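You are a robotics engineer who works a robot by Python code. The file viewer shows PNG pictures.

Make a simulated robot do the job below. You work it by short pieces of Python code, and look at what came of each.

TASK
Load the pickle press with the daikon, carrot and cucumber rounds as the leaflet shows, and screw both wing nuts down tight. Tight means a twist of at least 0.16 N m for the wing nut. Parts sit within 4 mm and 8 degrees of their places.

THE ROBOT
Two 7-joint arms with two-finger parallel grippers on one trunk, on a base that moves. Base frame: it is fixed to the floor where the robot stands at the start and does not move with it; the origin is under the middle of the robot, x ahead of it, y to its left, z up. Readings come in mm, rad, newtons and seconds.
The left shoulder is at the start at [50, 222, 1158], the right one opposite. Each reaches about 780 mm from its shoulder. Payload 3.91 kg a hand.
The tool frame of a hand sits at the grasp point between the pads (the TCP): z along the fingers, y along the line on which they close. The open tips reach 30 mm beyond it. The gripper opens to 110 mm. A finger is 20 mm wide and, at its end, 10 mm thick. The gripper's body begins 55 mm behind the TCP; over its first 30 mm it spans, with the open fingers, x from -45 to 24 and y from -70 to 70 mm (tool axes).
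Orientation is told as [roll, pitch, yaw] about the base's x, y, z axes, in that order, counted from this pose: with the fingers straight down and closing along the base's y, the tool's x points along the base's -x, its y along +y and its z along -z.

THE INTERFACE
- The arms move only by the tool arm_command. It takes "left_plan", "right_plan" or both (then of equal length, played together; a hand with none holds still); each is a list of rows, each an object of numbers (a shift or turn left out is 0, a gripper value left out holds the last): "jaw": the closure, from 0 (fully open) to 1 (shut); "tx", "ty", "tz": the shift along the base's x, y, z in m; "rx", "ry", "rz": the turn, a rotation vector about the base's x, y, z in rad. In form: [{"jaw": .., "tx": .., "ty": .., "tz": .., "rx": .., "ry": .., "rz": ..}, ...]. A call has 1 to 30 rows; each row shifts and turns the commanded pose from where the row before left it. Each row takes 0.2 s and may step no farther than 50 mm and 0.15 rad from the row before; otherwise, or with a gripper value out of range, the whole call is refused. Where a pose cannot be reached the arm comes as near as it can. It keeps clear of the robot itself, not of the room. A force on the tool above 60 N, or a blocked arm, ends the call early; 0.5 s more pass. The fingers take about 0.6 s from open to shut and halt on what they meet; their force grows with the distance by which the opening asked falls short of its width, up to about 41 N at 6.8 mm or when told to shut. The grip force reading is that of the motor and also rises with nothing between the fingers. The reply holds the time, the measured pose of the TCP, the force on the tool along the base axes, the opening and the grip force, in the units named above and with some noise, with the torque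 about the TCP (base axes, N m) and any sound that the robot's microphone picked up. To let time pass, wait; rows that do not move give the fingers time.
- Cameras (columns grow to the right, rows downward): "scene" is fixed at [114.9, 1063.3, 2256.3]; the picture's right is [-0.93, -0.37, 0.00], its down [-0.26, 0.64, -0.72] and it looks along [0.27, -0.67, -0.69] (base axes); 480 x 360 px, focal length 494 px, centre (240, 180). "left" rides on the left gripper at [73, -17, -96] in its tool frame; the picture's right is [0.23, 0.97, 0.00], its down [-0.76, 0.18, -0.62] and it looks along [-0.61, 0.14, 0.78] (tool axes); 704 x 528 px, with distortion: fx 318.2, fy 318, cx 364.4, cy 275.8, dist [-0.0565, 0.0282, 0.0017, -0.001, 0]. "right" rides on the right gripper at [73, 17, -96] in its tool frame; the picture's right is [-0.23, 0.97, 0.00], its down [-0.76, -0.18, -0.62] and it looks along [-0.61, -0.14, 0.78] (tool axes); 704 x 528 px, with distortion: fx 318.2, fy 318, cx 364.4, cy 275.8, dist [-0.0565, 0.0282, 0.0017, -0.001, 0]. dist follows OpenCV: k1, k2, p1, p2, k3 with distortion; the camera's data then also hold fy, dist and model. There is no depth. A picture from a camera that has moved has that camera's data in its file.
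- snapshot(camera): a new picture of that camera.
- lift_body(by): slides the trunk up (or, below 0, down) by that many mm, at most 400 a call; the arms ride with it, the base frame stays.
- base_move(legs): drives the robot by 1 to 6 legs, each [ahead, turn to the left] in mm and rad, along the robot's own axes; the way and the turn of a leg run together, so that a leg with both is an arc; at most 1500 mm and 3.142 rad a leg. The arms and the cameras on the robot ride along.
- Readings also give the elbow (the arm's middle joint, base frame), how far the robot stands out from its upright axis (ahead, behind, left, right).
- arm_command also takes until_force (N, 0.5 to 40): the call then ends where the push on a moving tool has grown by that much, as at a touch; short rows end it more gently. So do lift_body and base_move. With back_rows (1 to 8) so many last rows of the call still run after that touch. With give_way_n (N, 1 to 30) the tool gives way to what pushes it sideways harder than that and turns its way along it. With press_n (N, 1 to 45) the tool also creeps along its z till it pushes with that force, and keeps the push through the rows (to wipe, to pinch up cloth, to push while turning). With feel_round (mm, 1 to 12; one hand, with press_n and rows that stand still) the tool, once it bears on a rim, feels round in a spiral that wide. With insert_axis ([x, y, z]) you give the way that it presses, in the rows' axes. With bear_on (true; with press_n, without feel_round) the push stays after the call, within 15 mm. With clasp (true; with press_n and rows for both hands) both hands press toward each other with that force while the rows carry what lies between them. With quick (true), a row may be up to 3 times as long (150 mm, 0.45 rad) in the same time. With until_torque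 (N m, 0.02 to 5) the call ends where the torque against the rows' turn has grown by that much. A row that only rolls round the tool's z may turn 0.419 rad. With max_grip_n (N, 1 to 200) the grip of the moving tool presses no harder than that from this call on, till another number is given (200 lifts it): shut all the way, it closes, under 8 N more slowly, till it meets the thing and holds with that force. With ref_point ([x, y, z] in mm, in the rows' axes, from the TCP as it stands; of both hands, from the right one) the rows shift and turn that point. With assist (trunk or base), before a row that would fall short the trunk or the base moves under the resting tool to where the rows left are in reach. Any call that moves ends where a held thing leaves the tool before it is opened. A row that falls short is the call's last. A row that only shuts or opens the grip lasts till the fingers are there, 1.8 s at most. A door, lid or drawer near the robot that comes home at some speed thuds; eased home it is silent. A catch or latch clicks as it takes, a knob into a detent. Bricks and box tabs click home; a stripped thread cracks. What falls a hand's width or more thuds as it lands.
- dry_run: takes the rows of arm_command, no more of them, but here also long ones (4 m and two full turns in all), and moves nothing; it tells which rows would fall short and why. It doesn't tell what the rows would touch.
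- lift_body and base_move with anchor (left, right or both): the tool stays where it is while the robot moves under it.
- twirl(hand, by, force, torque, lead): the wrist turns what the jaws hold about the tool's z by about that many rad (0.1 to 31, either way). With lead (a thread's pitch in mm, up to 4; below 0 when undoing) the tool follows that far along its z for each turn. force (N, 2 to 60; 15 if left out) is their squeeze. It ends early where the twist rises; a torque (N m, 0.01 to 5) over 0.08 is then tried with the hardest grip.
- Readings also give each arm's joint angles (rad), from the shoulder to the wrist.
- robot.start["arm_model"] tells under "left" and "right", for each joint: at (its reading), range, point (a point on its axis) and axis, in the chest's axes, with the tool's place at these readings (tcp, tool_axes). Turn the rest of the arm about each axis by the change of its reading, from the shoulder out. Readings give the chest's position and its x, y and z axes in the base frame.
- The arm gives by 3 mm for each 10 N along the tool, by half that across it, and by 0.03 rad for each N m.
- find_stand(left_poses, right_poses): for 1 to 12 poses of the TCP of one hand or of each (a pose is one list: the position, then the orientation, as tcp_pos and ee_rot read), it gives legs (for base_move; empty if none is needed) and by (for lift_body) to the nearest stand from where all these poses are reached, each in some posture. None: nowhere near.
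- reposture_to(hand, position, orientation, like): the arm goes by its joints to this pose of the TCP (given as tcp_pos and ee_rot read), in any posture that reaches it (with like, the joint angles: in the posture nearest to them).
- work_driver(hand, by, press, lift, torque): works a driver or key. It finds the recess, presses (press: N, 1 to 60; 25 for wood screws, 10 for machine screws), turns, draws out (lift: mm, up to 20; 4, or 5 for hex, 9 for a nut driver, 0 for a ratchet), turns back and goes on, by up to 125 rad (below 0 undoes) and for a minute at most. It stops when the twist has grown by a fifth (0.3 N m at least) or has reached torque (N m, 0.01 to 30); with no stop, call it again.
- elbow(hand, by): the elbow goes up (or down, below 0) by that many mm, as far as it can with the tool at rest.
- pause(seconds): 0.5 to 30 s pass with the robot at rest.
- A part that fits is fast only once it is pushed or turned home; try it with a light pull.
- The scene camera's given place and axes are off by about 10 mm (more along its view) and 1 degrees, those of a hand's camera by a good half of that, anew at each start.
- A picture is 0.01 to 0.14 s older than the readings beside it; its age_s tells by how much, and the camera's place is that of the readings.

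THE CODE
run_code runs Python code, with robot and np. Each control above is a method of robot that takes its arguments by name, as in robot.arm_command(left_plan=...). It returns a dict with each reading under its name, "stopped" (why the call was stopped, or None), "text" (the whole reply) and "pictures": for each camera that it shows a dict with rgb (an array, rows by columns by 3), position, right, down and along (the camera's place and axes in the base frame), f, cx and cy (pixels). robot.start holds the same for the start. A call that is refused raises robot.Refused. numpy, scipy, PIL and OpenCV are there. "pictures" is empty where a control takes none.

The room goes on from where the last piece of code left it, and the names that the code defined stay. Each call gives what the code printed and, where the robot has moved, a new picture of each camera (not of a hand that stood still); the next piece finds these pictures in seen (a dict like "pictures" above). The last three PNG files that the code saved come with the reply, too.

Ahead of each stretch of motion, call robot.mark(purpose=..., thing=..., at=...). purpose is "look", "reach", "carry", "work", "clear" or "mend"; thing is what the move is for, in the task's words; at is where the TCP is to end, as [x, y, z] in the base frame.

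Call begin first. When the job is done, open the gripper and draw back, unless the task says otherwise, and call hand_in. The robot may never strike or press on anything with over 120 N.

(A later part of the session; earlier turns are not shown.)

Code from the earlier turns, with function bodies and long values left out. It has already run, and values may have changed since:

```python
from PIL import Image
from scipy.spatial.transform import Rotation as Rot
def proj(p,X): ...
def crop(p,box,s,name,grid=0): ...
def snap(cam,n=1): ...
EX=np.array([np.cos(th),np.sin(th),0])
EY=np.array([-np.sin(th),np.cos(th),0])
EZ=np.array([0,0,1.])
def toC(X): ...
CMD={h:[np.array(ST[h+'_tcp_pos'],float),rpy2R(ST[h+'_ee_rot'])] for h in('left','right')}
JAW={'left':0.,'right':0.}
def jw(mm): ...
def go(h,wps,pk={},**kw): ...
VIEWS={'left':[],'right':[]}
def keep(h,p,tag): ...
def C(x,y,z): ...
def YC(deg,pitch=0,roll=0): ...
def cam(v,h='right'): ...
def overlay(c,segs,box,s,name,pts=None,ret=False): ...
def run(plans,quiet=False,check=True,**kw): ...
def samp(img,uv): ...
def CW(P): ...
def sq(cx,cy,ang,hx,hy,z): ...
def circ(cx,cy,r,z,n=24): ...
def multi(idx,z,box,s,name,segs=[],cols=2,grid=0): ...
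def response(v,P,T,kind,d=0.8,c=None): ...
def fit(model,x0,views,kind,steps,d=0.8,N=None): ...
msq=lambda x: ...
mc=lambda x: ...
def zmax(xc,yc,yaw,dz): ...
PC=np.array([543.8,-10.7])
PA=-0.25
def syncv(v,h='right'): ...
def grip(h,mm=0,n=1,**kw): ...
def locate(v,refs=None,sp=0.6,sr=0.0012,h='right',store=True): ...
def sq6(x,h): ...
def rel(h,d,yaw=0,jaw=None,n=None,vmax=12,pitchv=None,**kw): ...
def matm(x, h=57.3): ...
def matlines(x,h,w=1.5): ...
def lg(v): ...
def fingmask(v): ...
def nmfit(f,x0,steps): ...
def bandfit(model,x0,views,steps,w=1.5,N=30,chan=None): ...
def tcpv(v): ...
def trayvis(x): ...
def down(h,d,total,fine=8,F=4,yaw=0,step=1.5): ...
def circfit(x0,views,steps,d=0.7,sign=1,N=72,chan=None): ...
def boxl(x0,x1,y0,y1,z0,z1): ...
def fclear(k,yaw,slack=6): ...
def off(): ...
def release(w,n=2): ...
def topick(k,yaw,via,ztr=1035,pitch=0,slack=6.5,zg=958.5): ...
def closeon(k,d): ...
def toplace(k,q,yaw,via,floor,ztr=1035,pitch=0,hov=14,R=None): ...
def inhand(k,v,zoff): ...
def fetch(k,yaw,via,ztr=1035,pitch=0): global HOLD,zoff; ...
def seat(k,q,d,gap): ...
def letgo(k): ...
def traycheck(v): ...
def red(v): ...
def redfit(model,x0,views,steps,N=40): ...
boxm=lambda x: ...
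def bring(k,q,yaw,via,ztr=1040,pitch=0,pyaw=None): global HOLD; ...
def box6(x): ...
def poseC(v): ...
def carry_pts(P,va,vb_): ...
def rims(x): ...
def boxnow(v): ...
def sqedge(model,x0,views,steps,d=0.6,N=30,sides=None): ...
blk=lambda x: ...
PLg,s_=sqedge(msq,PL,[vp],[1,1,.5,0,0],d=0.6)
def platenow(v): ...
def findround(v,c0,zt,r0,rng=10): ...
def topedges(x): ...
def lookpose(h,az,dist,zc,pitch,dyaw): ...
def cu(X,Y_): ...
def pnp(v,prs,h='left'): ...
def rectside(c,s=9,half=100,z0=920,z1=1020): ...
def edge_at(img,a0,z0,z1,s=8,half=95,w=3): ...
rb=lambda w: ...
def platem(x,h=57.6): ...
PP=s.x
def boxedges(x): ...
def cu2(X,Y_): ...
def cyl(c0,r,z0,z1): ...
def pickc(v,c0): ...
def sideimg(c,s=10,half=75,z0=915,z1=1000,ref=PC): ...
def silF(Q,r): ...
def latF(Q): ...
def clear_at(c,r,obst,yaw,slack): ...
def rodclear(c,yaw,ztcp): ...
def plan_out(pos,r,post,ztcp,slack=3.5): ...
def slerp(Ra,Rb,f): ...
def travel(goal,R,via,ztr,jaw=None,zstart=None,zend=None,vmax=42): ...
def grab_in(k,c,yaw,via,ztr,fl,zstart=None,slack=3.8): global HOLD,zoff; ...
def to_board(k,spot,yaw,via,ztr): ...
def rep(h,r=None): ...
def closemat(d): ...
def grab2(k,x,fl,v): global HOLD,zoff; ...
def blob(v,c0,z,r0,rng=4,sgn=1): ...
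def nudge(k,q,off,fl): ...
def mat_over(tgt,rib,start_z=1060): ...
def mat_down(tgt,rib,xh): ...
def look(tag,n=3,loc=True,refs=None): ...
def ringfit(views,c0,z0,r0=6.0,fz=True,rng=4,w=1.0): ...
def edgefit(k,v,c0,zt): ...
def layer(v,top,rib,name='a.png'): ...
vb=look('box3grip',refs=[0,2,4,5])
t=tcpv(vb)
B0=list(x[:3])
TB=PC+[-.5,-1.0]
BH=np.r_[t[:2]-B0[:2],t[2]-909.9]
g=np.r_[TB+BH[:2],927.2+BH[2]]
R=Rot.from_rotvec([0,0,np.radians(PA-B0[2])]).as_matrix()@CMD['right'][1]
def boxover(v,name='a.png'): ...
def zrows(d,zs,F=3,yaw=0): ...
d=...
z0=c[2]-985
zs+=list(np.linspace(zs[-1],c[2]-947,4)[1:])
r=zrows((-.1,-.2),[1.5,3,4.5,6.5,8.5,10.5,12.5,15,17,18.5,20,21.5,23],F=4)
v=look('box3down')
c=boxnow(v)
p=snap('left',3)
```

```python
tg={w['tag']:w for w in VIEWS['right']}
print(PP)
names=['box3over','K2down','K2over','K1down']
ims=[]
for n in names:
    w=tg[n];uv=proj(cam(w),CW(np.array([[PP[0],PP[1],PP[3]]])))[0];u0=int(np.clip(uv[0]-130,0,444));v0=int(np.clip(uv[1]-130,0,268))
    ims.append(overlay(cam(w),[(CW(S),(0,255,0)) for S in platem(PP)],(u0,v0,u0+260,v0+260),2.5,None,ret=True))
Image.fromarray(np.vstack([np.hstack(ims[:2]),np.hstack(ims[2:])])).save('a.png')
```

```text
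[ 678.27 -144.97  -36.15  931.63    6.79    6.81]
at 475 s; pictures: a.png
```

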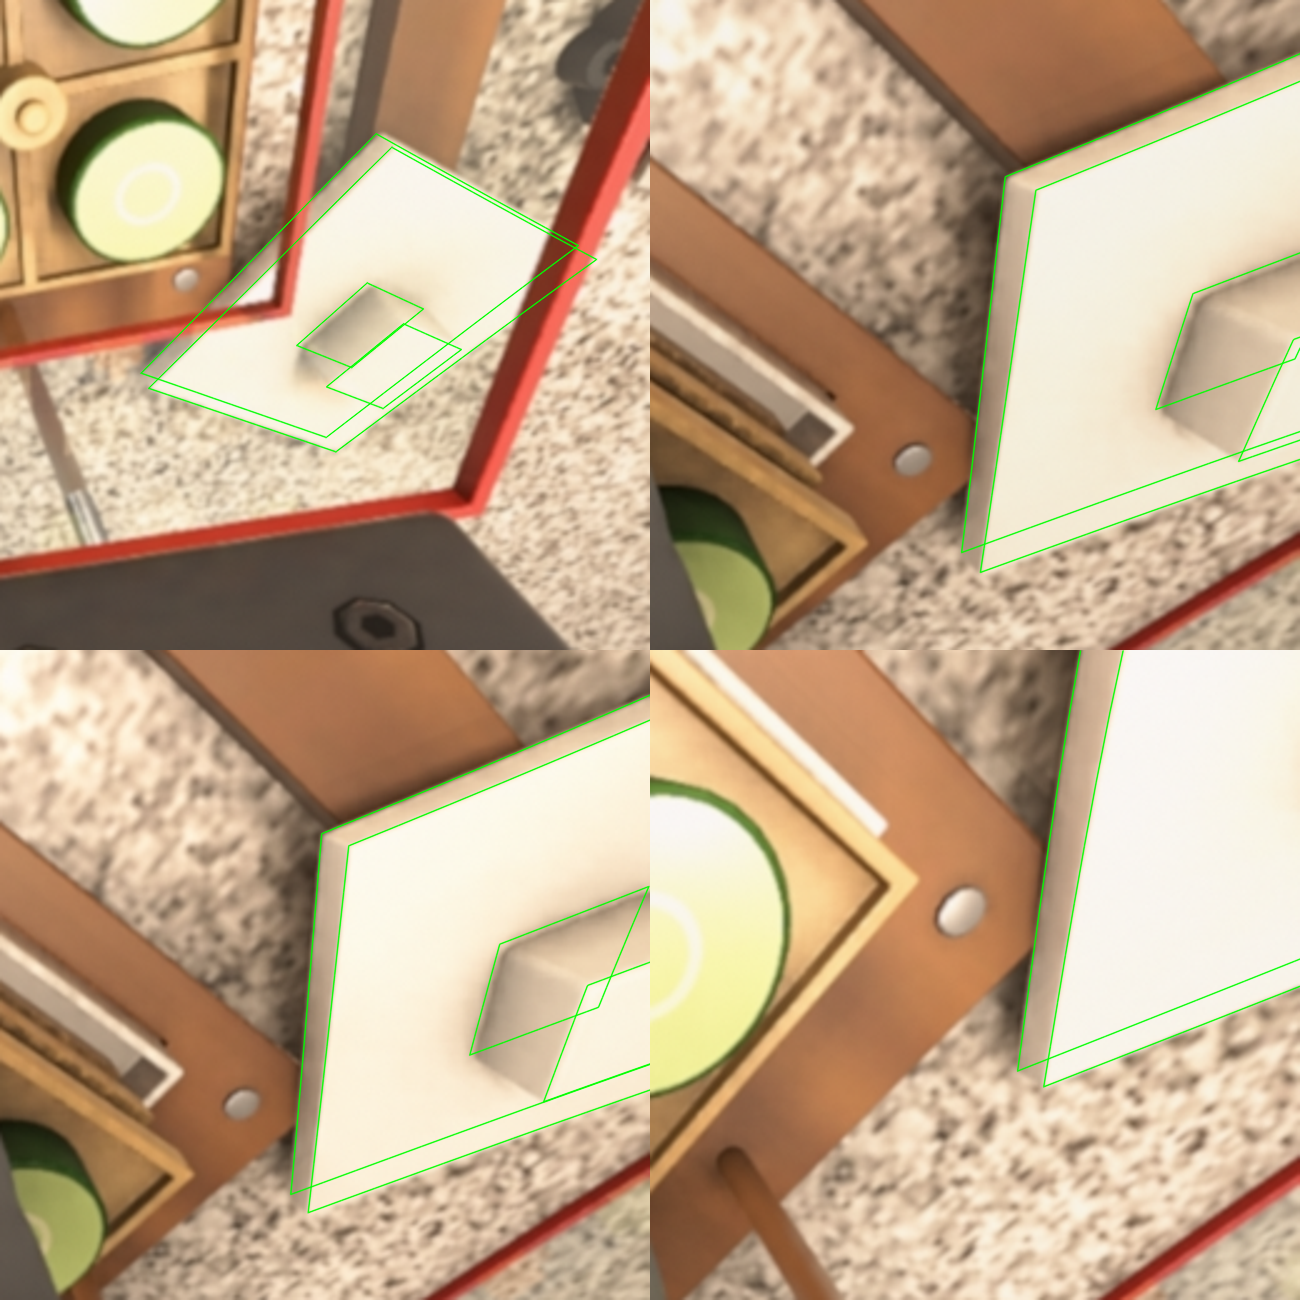

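```python
RC=np.array([EX,EY,EZ])   # base->C
def plate_tool(x,h):
    Rp=Rot.from_euler('xyz',np.radians([x[4],x[5],x[2]])).as_matrix();o=np.array([x[0],x[1],x[3]])
    return C(*(o+Rp[:,2]*h)),RC.T@Rp@RC@YC(-90)
robot.mark(purpose="clear",thing="clear box",at=(CMD['right'][0]+[0,0,55]).tolist())
release(10)
pg,Rg=plate_tool(PP,35);pp,_=plate_tool(PP,62);ph,_=plate_tool(PP,105)
robot.mark(purpose="reach",thing="plate",at=pg.tolist())
p=toC(CMD['right'][0]);R0_=CMD['right'][1]
r=go('right',[(C(*p[:2],1080),),(C(635,-40,1082),slerp(R0_,Rg,.5),jw(35)),(ph,Rg,jw(52)),(pp,)],pk=dict(blend=20,vmax=42));assert not r['bad']
v=look('plate2');print(tcpv(v),toC(pp))
PP2,s_=sqedge(lambda x:[platem(x)[0]],PP,[v,tg['K2over'],tg['K2down']],[.5,.5,.4,0,0,0]);print(PP2,s_)
overlay(cam(v),[(CW(S),(0,255,0)) for S in platem(PP)],(100,0,620,400),2,'a.png')
```

```text
right: t=478.9 tcpC=[678.5, -155.3, 991.3] rotC=[-6.8, 6.5, -127.1] FC=[0.1, -0.3, 0.4] TC=[-0.01, 0.04, 0.01] w=50.9 gf=0.0 q7=-0.344 elbC=[434.0, -332.0, 1200.0] stop=
located 233 dT C [-0.25  1.04  0.96] dR [-0.    0.01  0.06] res 0.15
[ 678.23 -154.23  992.26] [ 679.84 -155.2   992.76]
[ 677.7  -144.94  -36.23  931.63    6.79    6.81] 0.8795
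at 479 s; pictures: scene, right, a.png
```

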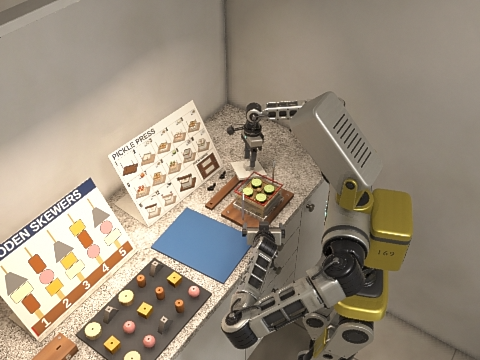

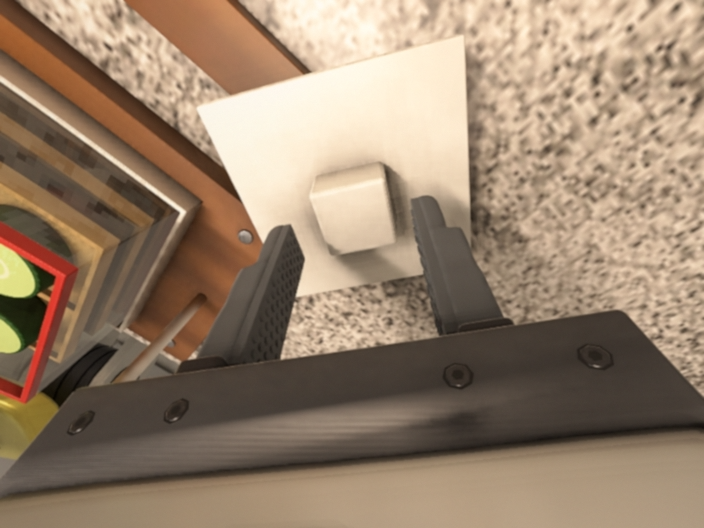

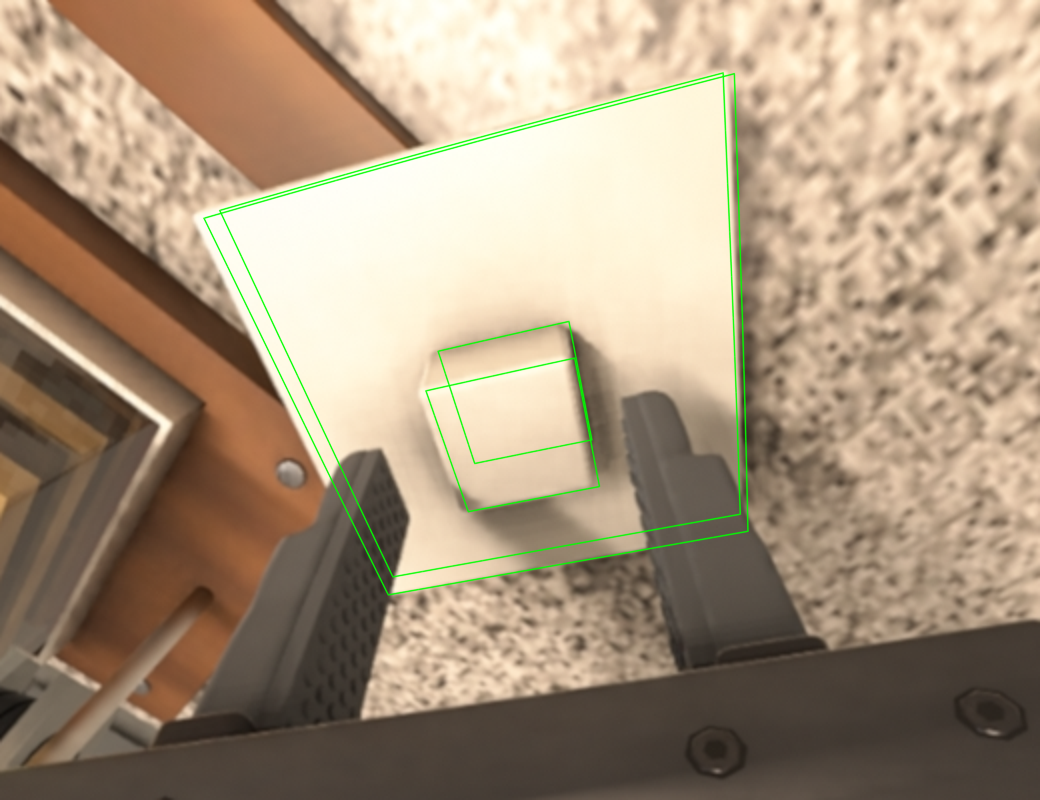

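```python
VP=v;vs=[VP,tg['K2over'],tg['K2down'],tg['box3over'],tg['farside']]
x6,s_=sqedge(lambda x:[platem(x,x[6])[0]],[*PP2,57.6],vs,[.5,.5,.4,.5,.4,.4,.3]);print(x6,s_)
x5,s_=sqedge(lambda x:[platem(x,x[6])[0]],[*PP2,57.6],vs[:1],[.5,.5,.4,.5,.4,.4,0]);print(x5,s_)
ims=[overlay(cam(VP),[(CW(S),(0,255,0)) for S in platem(x_,x_[6])[:3]],(180,20,490,320),2.4,None,ret=True) for x_ in (x6,x5)]
Image.fromarray(np.hstack(ims)).save('a.png');print(PLg)
```

```text
[ 677.79 -143.26  -36.38  933.78    6.86    7.23   57.73] 1.8976
[ 677.93 -143.28  -36.54  934.1     6.92    7.31   57.6 ] 0.6494
[ 645.44 -207.7    -0.36   57.57  919.29]
at 479 s; pictures: a.png
```

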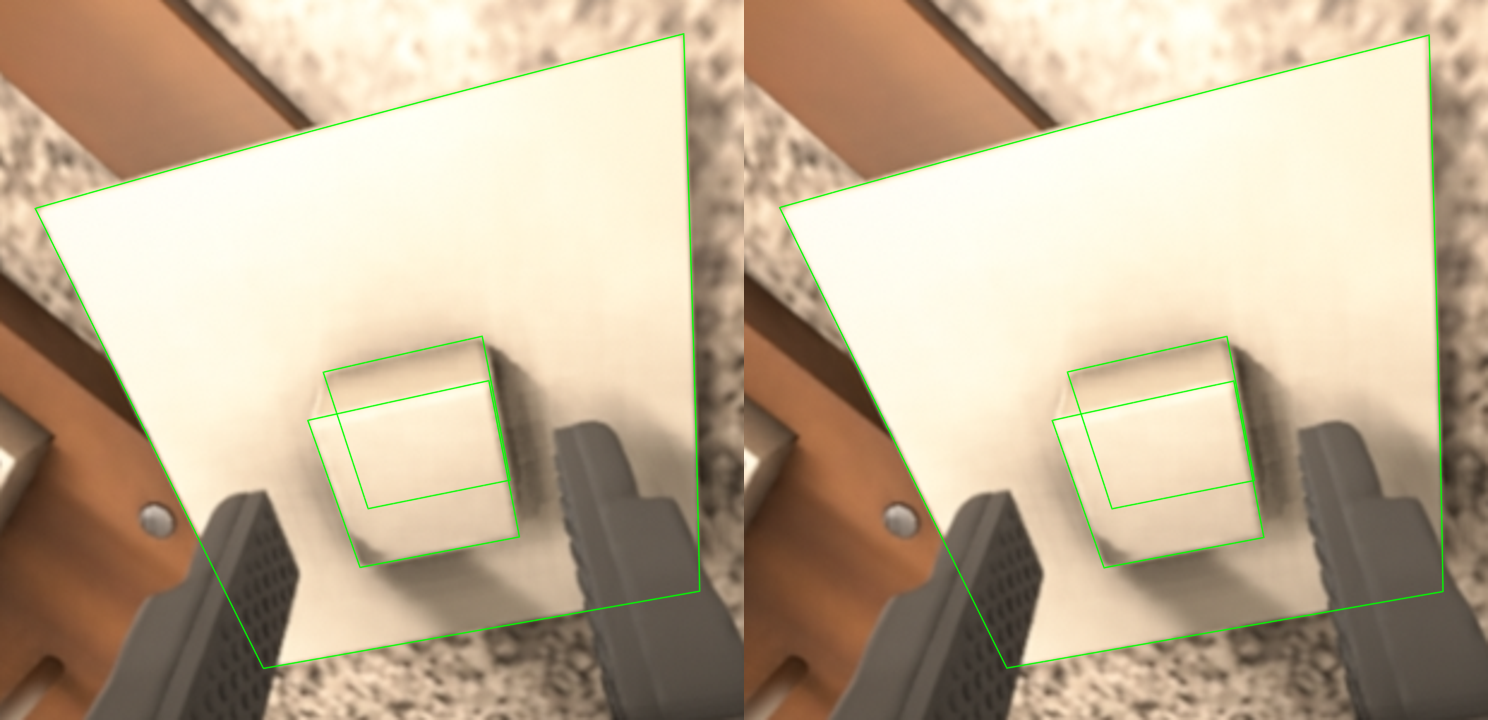

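```python
PP=x6[:6];syncv(VP);pg,Rg=plate_tool(PP,34.5);p,R=CMD['right']
r=run({'right':[(p+(pg-p)*.45,Rg,jw(48)),(p+(pg-p)*.85,Rg,jw(44)),(pg,Rg,jw(42))]},quiet=True);assert not r['bad']
r=grip('right',0,max_grip_n=200)
if r['right_finger_force']<25: r=grip('right',0)
vp=look('plate2grip');syncv(vp)
PG,s_=sqedge(lambda x:[platem(x,57.7)[0]],PP,[vp],[.5,.5,.4,.5,.4,.4]);print(PG,s_,tcpv(vp),toC(pg))
def inhand_plate(x,v):
    t,Rt=poseC(v);Rp=Rot.from_euler('xyz',np.radians([x[4],x[5],x[2]])).as_matrix()
    print('in hand: offset',(Rt.T@(np.array([x[0],x[1],x[3]])-t)).round(2),'rot',np.degrees(Rot.from_matrix(Rt.T@Rp@RC@YC(-90)).as_rotvec()).round(2))
inhand_plate(PG,vp)
overlay(cam(vp),[(CW(S),(0,255,0)) for S in platem(PG,57.7)[:3]],(100,0,620,400),2,'a.png')
```

```text
right: t=480.7 tcpC=[679.9, -150.3, 968.3] rotC=[-7.2, 6.6, -126.9] FC=[-0.6, 0.2, -0.9] TC=[0.01, -0.01, 0.02] w=33.2 gf=41.1 q7=-0.349 elbC=[439.0, -329.0, 1192.0] stop=
located 158 dT C [-0.46  1.02 -0.11] dR [ 0.06 -0.01 -0.04] res 0.18
[ 677.88 -143.47  -36.45  933.7     7.04    7.24] 0.6561 [ 679.43 -149.3   968.19] [ 678.82 -149.13  967.76]
in hand: offset [-0.32 -0.36 35.02] rot [0.06 0.33 0.31]
at 481 s; pictures: scene, right, a.png
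```

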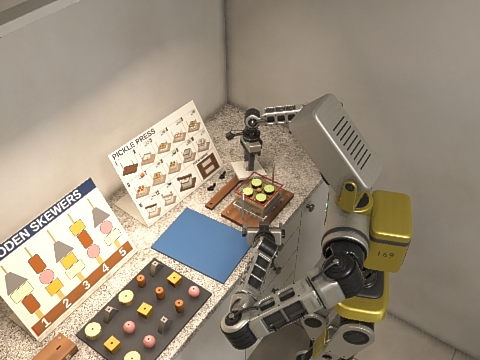

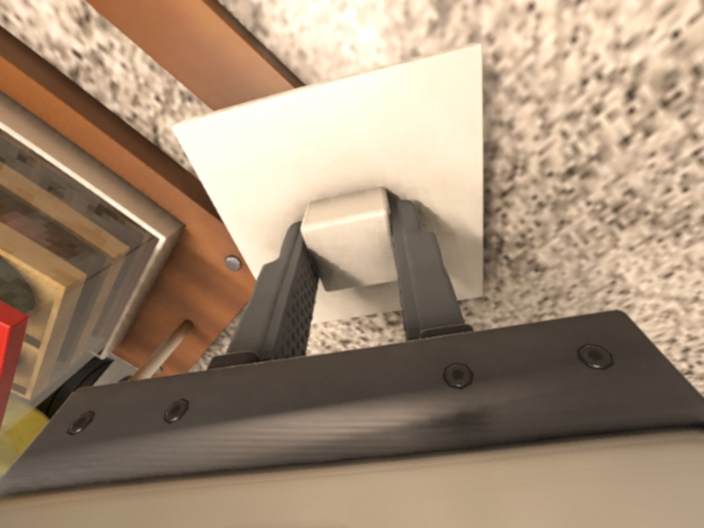

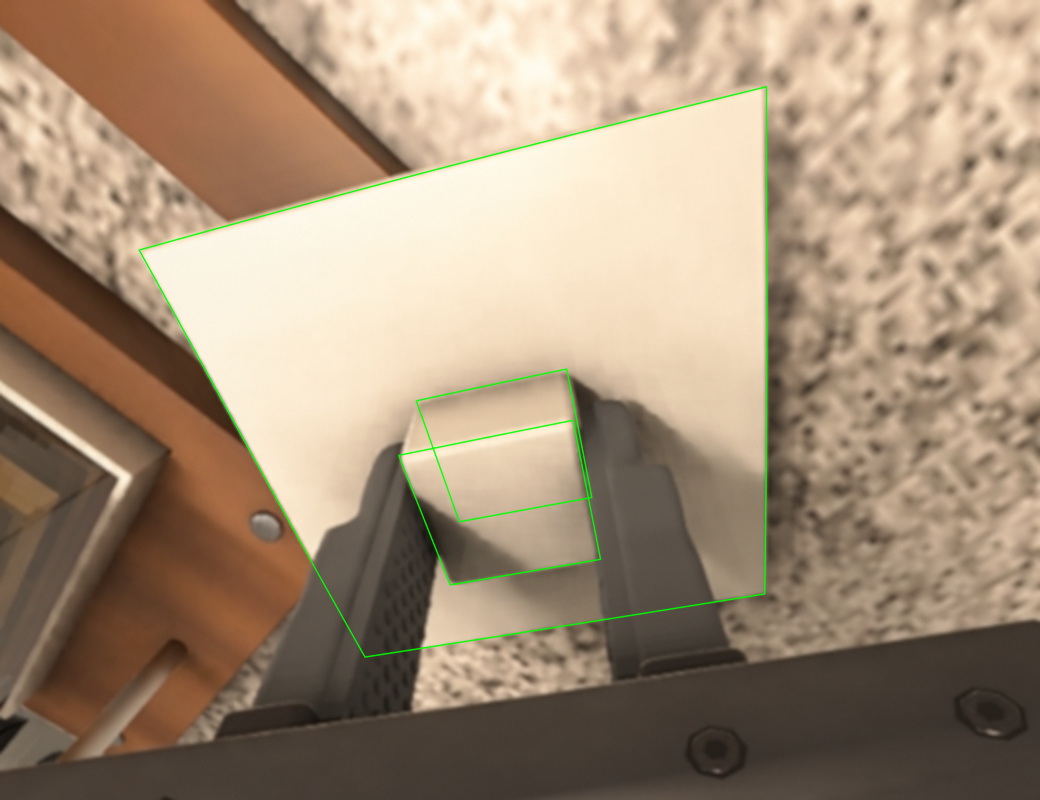

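```python
def Rof(x): return Rot.from_euler('xyz',np.radians([x[4],x[5],x[2]])).as_matrix()
def tool_for(xg,vg,xt):
    """tool pose (base) that puts the thing (pose xg in view vg) at pose xt"""
    t,Rt=poseC(vg);D=Rof(xt)@Rof(xg).T
    return C(*(np.array([xt[0],xt[1],xt[3]])+D@(t-[xg[0],xg[1],xg[3]]))),RC.T@D@Rt
def thing_now(xg,vg,v):
    t,Rt=poseC(vg);t2,Rt2=poseC(v);D=Rt2@Rt.T;o=t2+D@(np.array([xg[0],xg[1],xg[3]])-t);e=Rot.from_matrix(D@Rof(xg)).as_euler('xyz',degrees=True)
    return np.array([o[0],o[1],e[2],o[2],e[0],e[1]])
TP=PC+[-.6,-1.2]
pt,Rt_=tool_for(PG,vp,[*TP,-.15,1008.2,0,0]);g=toC(pt);print(g)
robot.mark(purpose="carry",thing="plate",at=pt.tolist())
t=tcpv(vp);R0_=CMD['right'][1]
r=go('right',[(C(*t[:2],t[2]+35),),(C(t[0]+3,t[1],1092),slerp(R0_,Rt_,.35)),(C(665,g[1],1094),Rt_),(C(g[0],g[1],1092),),(C(g[0],g[1],g[2]+17),)],pk=dict(blend=20,vmax=34));assert not r['bad']
v=look('plate2over');xn=thing_now(PG,vp,v);print('pred',xn)
xf,s_=sqedge(lambda x:[platem(x,57.7)[0]],xn,[v],[.5,.5,.4,.5,.4,.4]);print('fit ',xf,s_);inhand_plate(xf,v)
xb,s_=redfit(lambda x:[sq(x[0],x[1],x[2],61.7,61.7,1006.5)],[543.6,-11.2,-.1],[v],[.5,.5,.3]);print('box',xb,s_)
overlay(cam(v),[(CW(S),(0,255,0)) for S in platem(xn,57.7)[:1]]+[(CW(sq(543.6,-11.2,-.1,h_,h_,1008.1)),(0,0,255)) for h_ in(60.2,63.2)],(100,0,620,400),2,'a.png')
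p=snap('left',3);crop(np.rot90(p['rgb'],2).copy(),(220,190,480,380),4,'b.png')
```

```text
[ 543.52  -11.38 1043.21]
right: t=483.9 tcpC=[544.8, -10.7, 1061.5] rotC=[0.2, -0.1, -90.1] FC=[-0.1, -0.1, -1.4] TC=[-0.02, 0.04, 0.0] w=33.2 gf=41.1 q7=-0.154 elbC=[482.0, -287.0, 1210.0] stop=
located 525 dT C [-0.15 -0.34  0.2 ] dR [0.02 0.06 0.04] res 0.16
pred [ 544.39  -11.4    -0.37 1026.69    0.23   -0.05]
fit  [ 544.54  -10.84   -0.14 1026.63   -0.24    0.1 ] 0.6114
in hand: offset [ 0.23 -0.2  35.07] rot [ 0.21 -0.14  0.08]
box [543.24 -10.31   0.73] 0.109
at 484 s; pictures: scene, right, a.png, b.png
```

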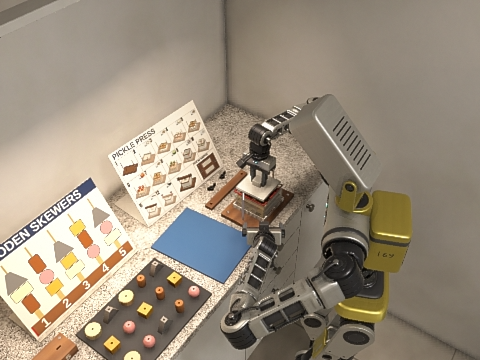

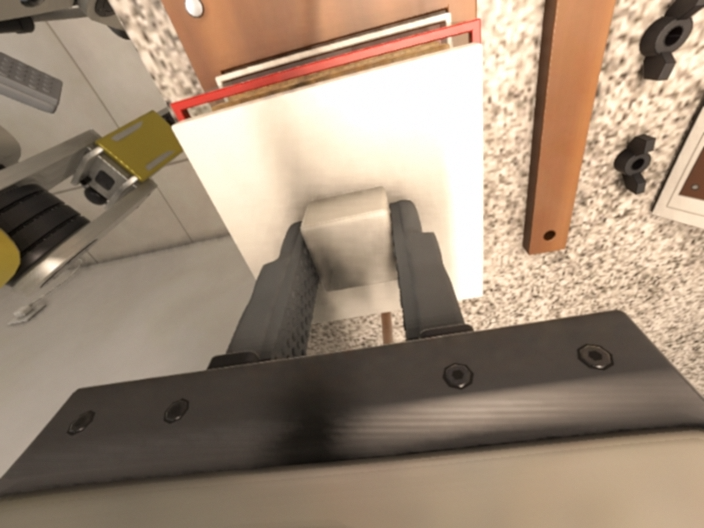

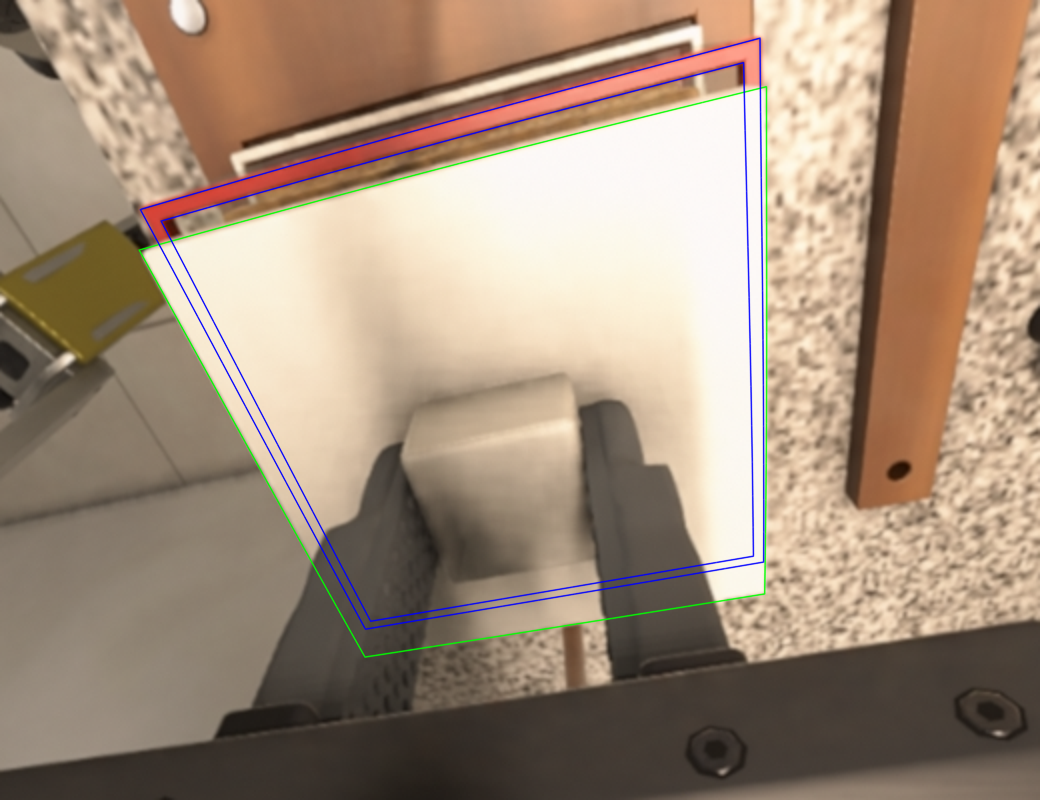

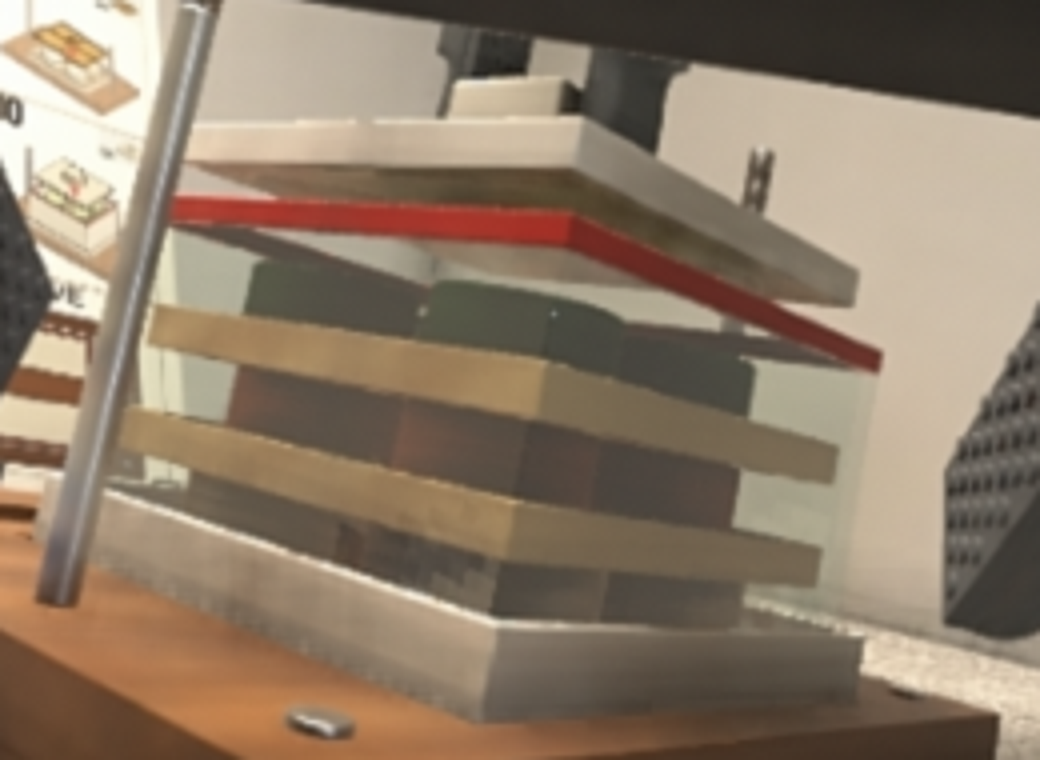

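```python
TP=np.array([543.1,-11.9]);xc=(xn+xf)/2;d=TP-xc[:2];print(d)
r=zrows(d,[2,5,7.5,9,10.5,12])
v=look('plate2a');xn=thing_now(PG,vp,v);print('pred',xn)
xf,s_=sqedge(lambda x:[platem(x,57.7)[0]],xn,[v],[.5,.5,.4,.5,.4,.4]);print('fit ',xf,s_)
assert not r['bad']
xc=(xn+xf)/2;d=np.array([543.0,-12.1])-xc[:2];print(d)
if np.linalg.norm(d)<0.5: d=d*0
r=zrows(d,list(np.arange(0.5,xc[3]-1008.2+3,1.2)),F=4)
v=look('plate2down');xn=thing_now(PG,vp,v);print('pred',xn);syncv(v)
overlay(cam(v),[(CW(S),(0,255,0)) for S in platem(xn,57.7)[:1]]+[(CW(sq(543.6,-11.2,-.1,h_,h_,1008.1)),(0,0,255)) for h_ in(60.2,63.2)],(100,0,620,400),2,'a.png')
p=snap('left',3);crop(np.rot90(p['rgb'],2).copy(),(220,190,480,380),4,'b.png')
```

```text
[-1.37 -0.78]
right: t=485.6 tcpC=[542.8, -11.5, 1049.1] rotC=[0.2, -0.2, -90.1] FC=[0.9, 0.1, -1.9] TC=[0.01, 0.02, 0.03] w=33.2 gf=40.8 q7=-0.154 elbC=[478.0, -291.0, 1204.0] stop=
located 425 dT C [-0.18 -0.62 -0.41] dR [0.06 0.06 0.05] res 0.15
pred [ 542.28  -12.51   -0.37 1013.67    0.15   -0.04]
fit  [ 543.04  -12.28   -0.02 1014.15    0.35    0.23] 0.7246
[0.34 0.3 ]
right: t=487.8 tcpC=[541.8, -13.1, 1043.0] rotC=[0.0, -0.3, -90.1] FC=[-0.5, 0.4, 0.5] TC=[-0.06, 0.02, 0.02] w=33.2 gf=41.3 q7=-0.155 elbC=[479.0, -291.0, 1203.0] stop=stopped in row 7 (right hand): the force on the tool changed by as much as 
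located 390 dT C [0.82 0.62 0.09] dR [ 0.03 -0.05  0.05] res 0.16
pred [ 542.29  -13.01   -0.37 1008.08    0.03    0.02]
at 488 s; pictures: scene, right, a.png, b.png
```

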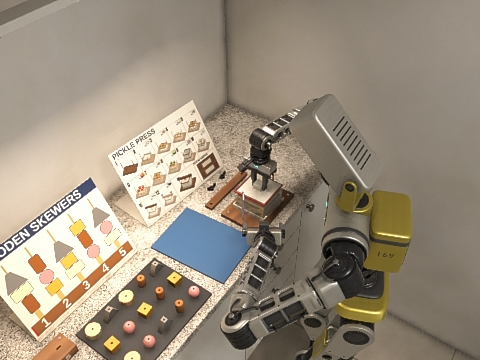

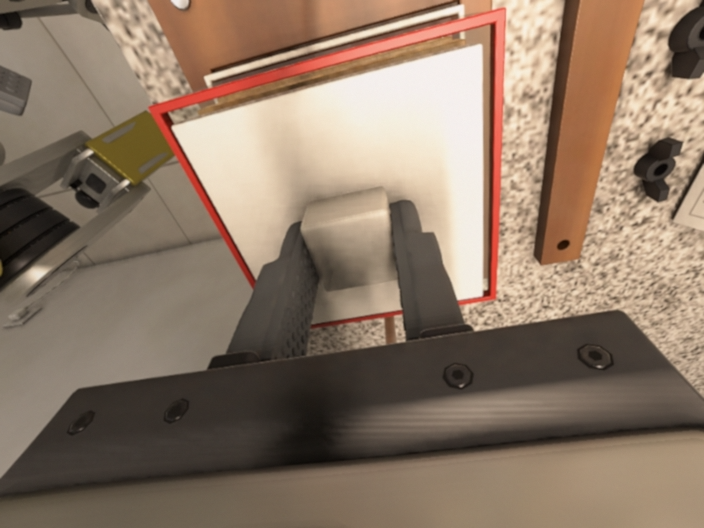

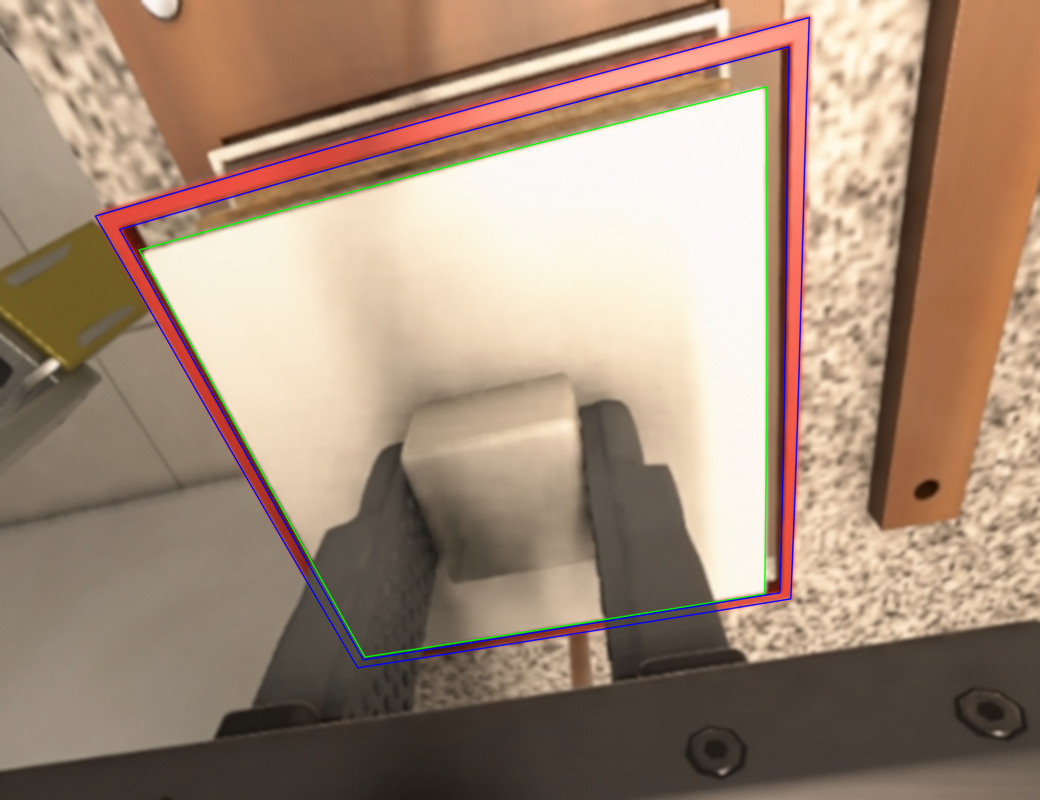

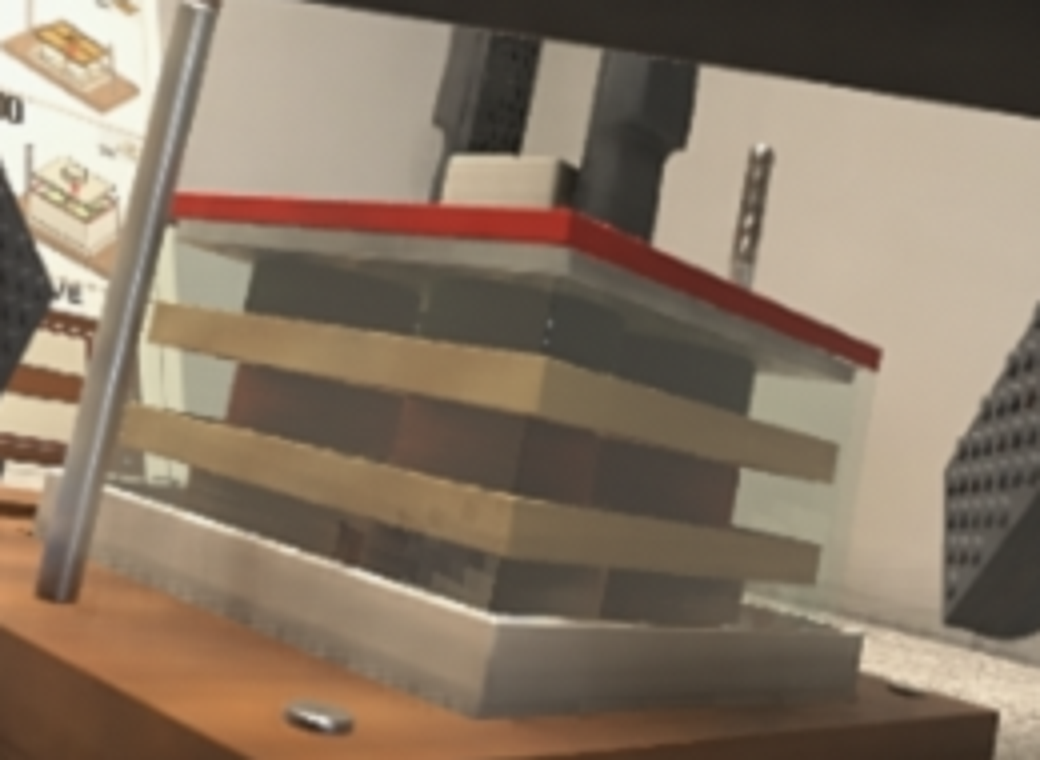

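```python
xf,s_=sqedge(lambda x:[platem(x,57.7)[0]],xn,[v],[.5,.5,.4,0,0,0]);print('fit ',xf,s_)
p,R=CMD['right'];j=JAW['right'];d=np.array([543.3,-11.7])-(xn[:2]+xf[:2])/2;print(d)
r=run({'right':[(p+C(d[0]*.2,d[1]*.2,1.5),R,j),(p+C(d[0],d[1],1.5),R,j)]+[(p+C(d[0],d[1],z_),R,j) for z_ in (0.5,-0.5,-1.5,-2.5)]},until_force=4)
v=look('plate2down2');xn=thing_now(PG,vp,v);print('pred',xn);syncv(v)
xf,s_=sqedge(lambda x:[platem(x,57.7)[0]],xn,[v],[.5,.5,.4,0,0,0]);print('fit ',xf,s_)
overlay(cam(v),[(CW(S),(0,255,0)) for S in platem(xn,57.7)[:1]]+[(CW(sq(543.6,-11.2,-.1,h_,h_,1008.1)),(0,0,255)) for h_ in(60.2,63.2)],(100,0,620,400),2,'a.png')
tg={w['tag']:w for w in VIEWS['right']}
multi([tg[n] for n in ['plate2over','K3over','K2over','plate2down2']],927,(640,800,-150,130),2.6,'b.png')
```

```text
fit  [ 542.44  -13.04    0.03 1008.08    0.03    0.02] 0.7857
[0.93 1.33]
right: t=489.6 tcpC=[543.3, -11.5, 1042.3] rotC=[0.0, -0.3, -90.1] FC=[-0.1, -0.8, 0.9] TC=[-0.09, 0.01, 0.0] w=33.2 gf=41.4 q7=-0.154 elbC=[478.0, -291.0, 1200.0] stop=stopped in row 6 (right hand): the force on the tool changed by as much as 
located 408 dT C [0.09 0.41 0.77] dR [ 0.02 -0.03  0.05] res 0.16
pred [ 543.04  -11.65   -0.37 1008.06    0.01    0.03]
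fit  [ 543.24  -11.84    0.07 1008.06    0.01    0.03] 0.7943
at 490 s; pictures: scene, a.png, b.png
```

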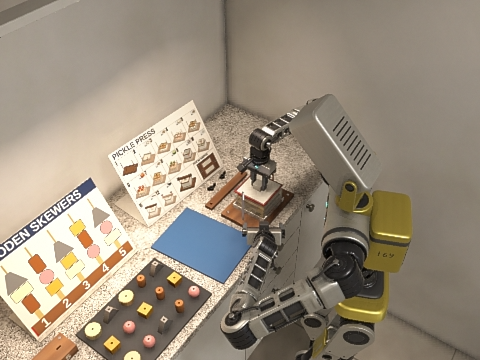

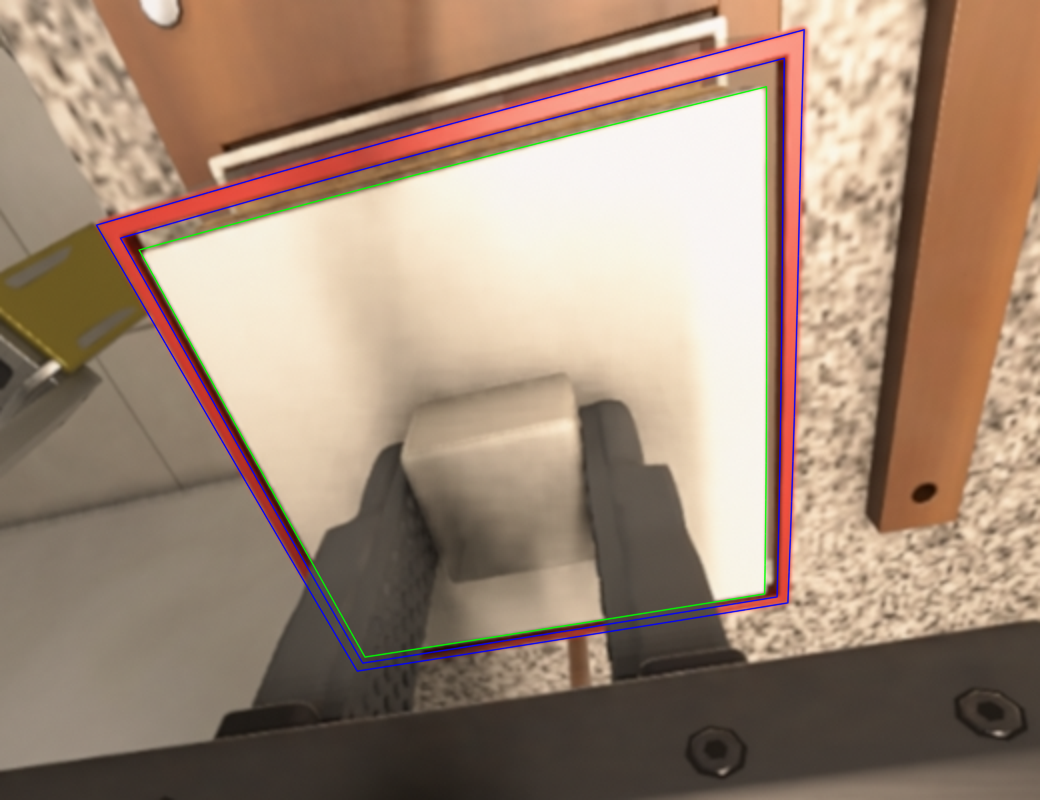

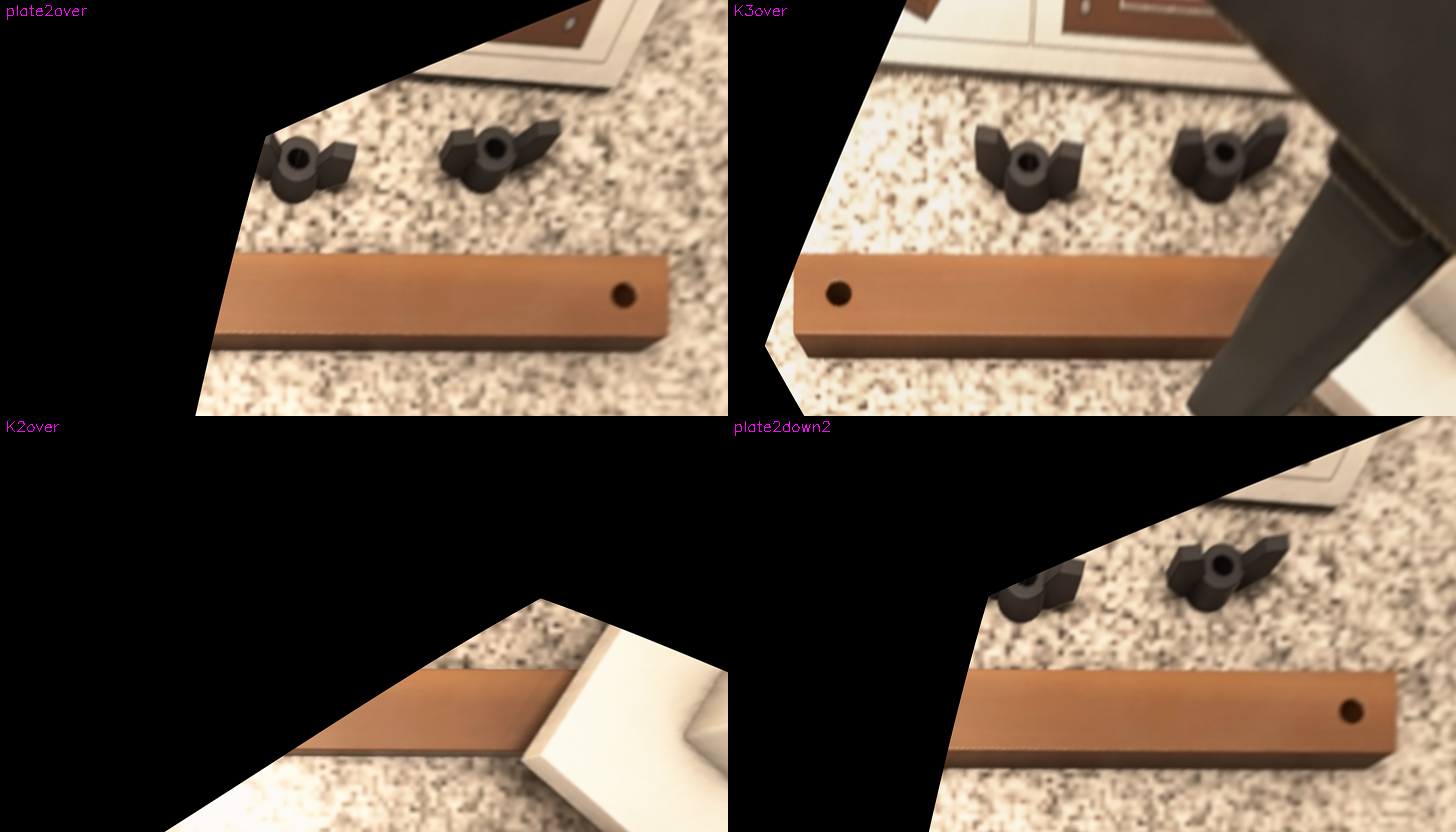

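```python
def visible(P,v,m=12):
    c=cam(v);W=CW(np.atleast_2d(P));uv=proj(c,W)
    if (((W-c['position'])@c['along'])/np.linalg.norm(W-c['position'],axis=1)<0.55).any(): return False
    if not((uv[:,0]>m)&(uv[:,0]<703-m)&(uv[:,1]>m)&(uv[:,1]<527-m)).all(): return False
    ui=uv.round().astype(int);return not fingmask(v)[ui[:,1],ui[:,0]].any()
def holefit(views,c0,z0,r0,fz=True,rng=2.5,sgn=1,d=.6):
    N=40;a=np.linspace(0,2*np.pi,N,endpoint=False);U=np.c_[np.cos(a),np.sin(a),0*a];cs=[cam(v) for v in views]
    def f(x):
        o=np.array([x[0],x[1],x[3]]);return np.mean([np.tanh(sgn*(samp(lg(v),proj(c,CW(o+U*(x[2]+d))))-samp(lg(v),proj(c,CW(o+U*(x[2]-d)))))/0.8).mean() for v,c in zip(views,cs)])
    _,dx,dy=max((f([c0[0]+dx,c0[1]+dy,r0,z0]),dx,dy) for dx in np.arange(-rng,rng+.1,.8) for dy in np.arange(-rng,rng+.1,.8))
    return nmfit(f,[c0[0]+dx,c0[1]+dy,r0,z0],[.3,.3,.2,.5 if fz else 0])
V=VIEWS['right']
for nm,c0,lo in (('L',(688,88.5),83),('R',(687.5,-111),len(V)-8)):
    ws=[w for w in V[lo:] if visible(circ(*c0,8,925.5),w)]
    good=[]
    for w in ws:
        x,s_=holefit([w],c0,925.5,4.8,fz=False)
        if s_>0.4: good.append(w);print(nm,w['tag'],x[:3],s_,(toC(cam(w)['position'])-[*c0,925.5]).round())
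    print(nm,'all',holefit(good,c0,925.5,4.8))
```

```text
L K3in [688.42  88.     4.53] 0.8665 [-154.  -65.  199.]
L K4in [688.12  88.11   4.3 ] 0.7397 [-206.  -19.  201.]
L K4ing [688.14  88.17   4.34] 0.7404 [-207.  -18.  185.]
L m3in [688.18  88.13   4.41] 0.8106 [-179.  -37.  185.]
L m3g [688.22  88.12   4.47] 0.812 [-180.  -38.  185.]
L C2in [688.32  88.13   4.45] 0.766 [-202.  -10.  177.]
L C2ing [688.27  88.13   4.42] 0.7657 [-203.   -8.  161.]
L C3board [688.3   88.22   4.46] 0.8593 [ 31. 122. 124.]
L matover [688.29  88.05   4.45] 0.8198 [-178.  -38.  174.]
L C2over [688.18  88.27   4.33] 0.7157 [-209.   -7.  174.]
L C2down [688.23  88.2    4.35] 0.7459 [-207.   -9.  163.]
L C3 [688.34  88.27   4.47] 0.8635 [ 29. 124. 125.]
L C3grip [688.36  88.23   4.5 ] 0.8644 [ 32. 122. 125.]
L C2in2 [688.21  88.15   4.4 ] 0.7539 [-202.   -9.  175.]
L C2ing [688.15  88.25   4.4 ] 0.7735 [-201.   -9.  162.]
L Cchk [688.33  88.11   4.4 ] 0.8005 [-178.  -52.  232.]
L matover [688.21  88.06   4.47] 0.8226 [-177.  -38.  196.]
L matdown [688.27  88.15   4.43] 0.8267 [-177.  -38.  186.]
L K4over [688.28  88.32   4.29] 0.7186 [-205.   -8.  199.]
L K4down [688.12  88.25   4.34] 0.7361 [-205.  -10.  185.]
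L K3over [688.37  88.02   4.51] 0.8725 [-151.  -66.  198.]
L all (array([688.35,  88.13,   4.43, 925.41]), 0.791)
R plate2over [ 687.2  -110.78    4.21] 0.6586 [-123.  168.  229.]
R plate2a [ 687.25 -110.81    4.13] 0.678 [-125.  167.  216.]
R plate2down [ 687.33 -110.87    4.18] 0.6808 [-125.  167.  210.]
R plate2down2 [ 687.33 -110.88    4.21] 0.6842 [-124.  169.  210.]
R all (array([ 682.99, -105.02,    4.03,  933.  ]), 0.6838)
at 490 s; pictures: none, as the robot has not moved
```

```python
robot.mark(purpose="clear",thing="plate",at=(CMD['right'][0]+[0,0,45]).tolist())
release(45)
BC=np.array([687.8,-11.6])
robot.mark(purpose="reach",thing="bar",at=C(*BC,943.3).tolist())
p=toC(CMD['right'][0])
r=go('right',[(C(*p[:2],1088),),(C(BC[0],BC[1],1085),YC(-90.3),jw(46)),(C(*BC,968),)],pk=dict(blend=25,vmax=42));assert not r['bad']
v=look('barin');print(tcpv(v))
overlay(cam(v),[(CW(sq(*BC,-.3,15.2,117,925.4)),(0,255,0))]+[(CW(circ(688.35,88.13,4.5,925.4)),(0,255,0))],(200,0,704,360),2,'a.png')
LP=keep('left',snap('left',4),'Lplate');crop(np.rot90(LP['rgb'],2).copy(),(220,190,480,380),4,'b.png')
```

```text
right: t=492.6 tcpC=[686.7, -12.5, 968.6] rotC=[0.2, 0.1, -90.1] FC=[-0.6, 0.3, 0.1] TC=[-0.01, 0.01, 0.0] w=45.0 gf=0.2 q7=-0.586 elbC=[510.0, -241.0, 1172.0] stop=
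located 145 dT C [-0.02 -0.26  0.49] dR [-0.01 -0.02  0.04] res 0.63
[686.68 -12.78 969.09]
at 493 s; pictures: scene, right, a.png, b.png
```

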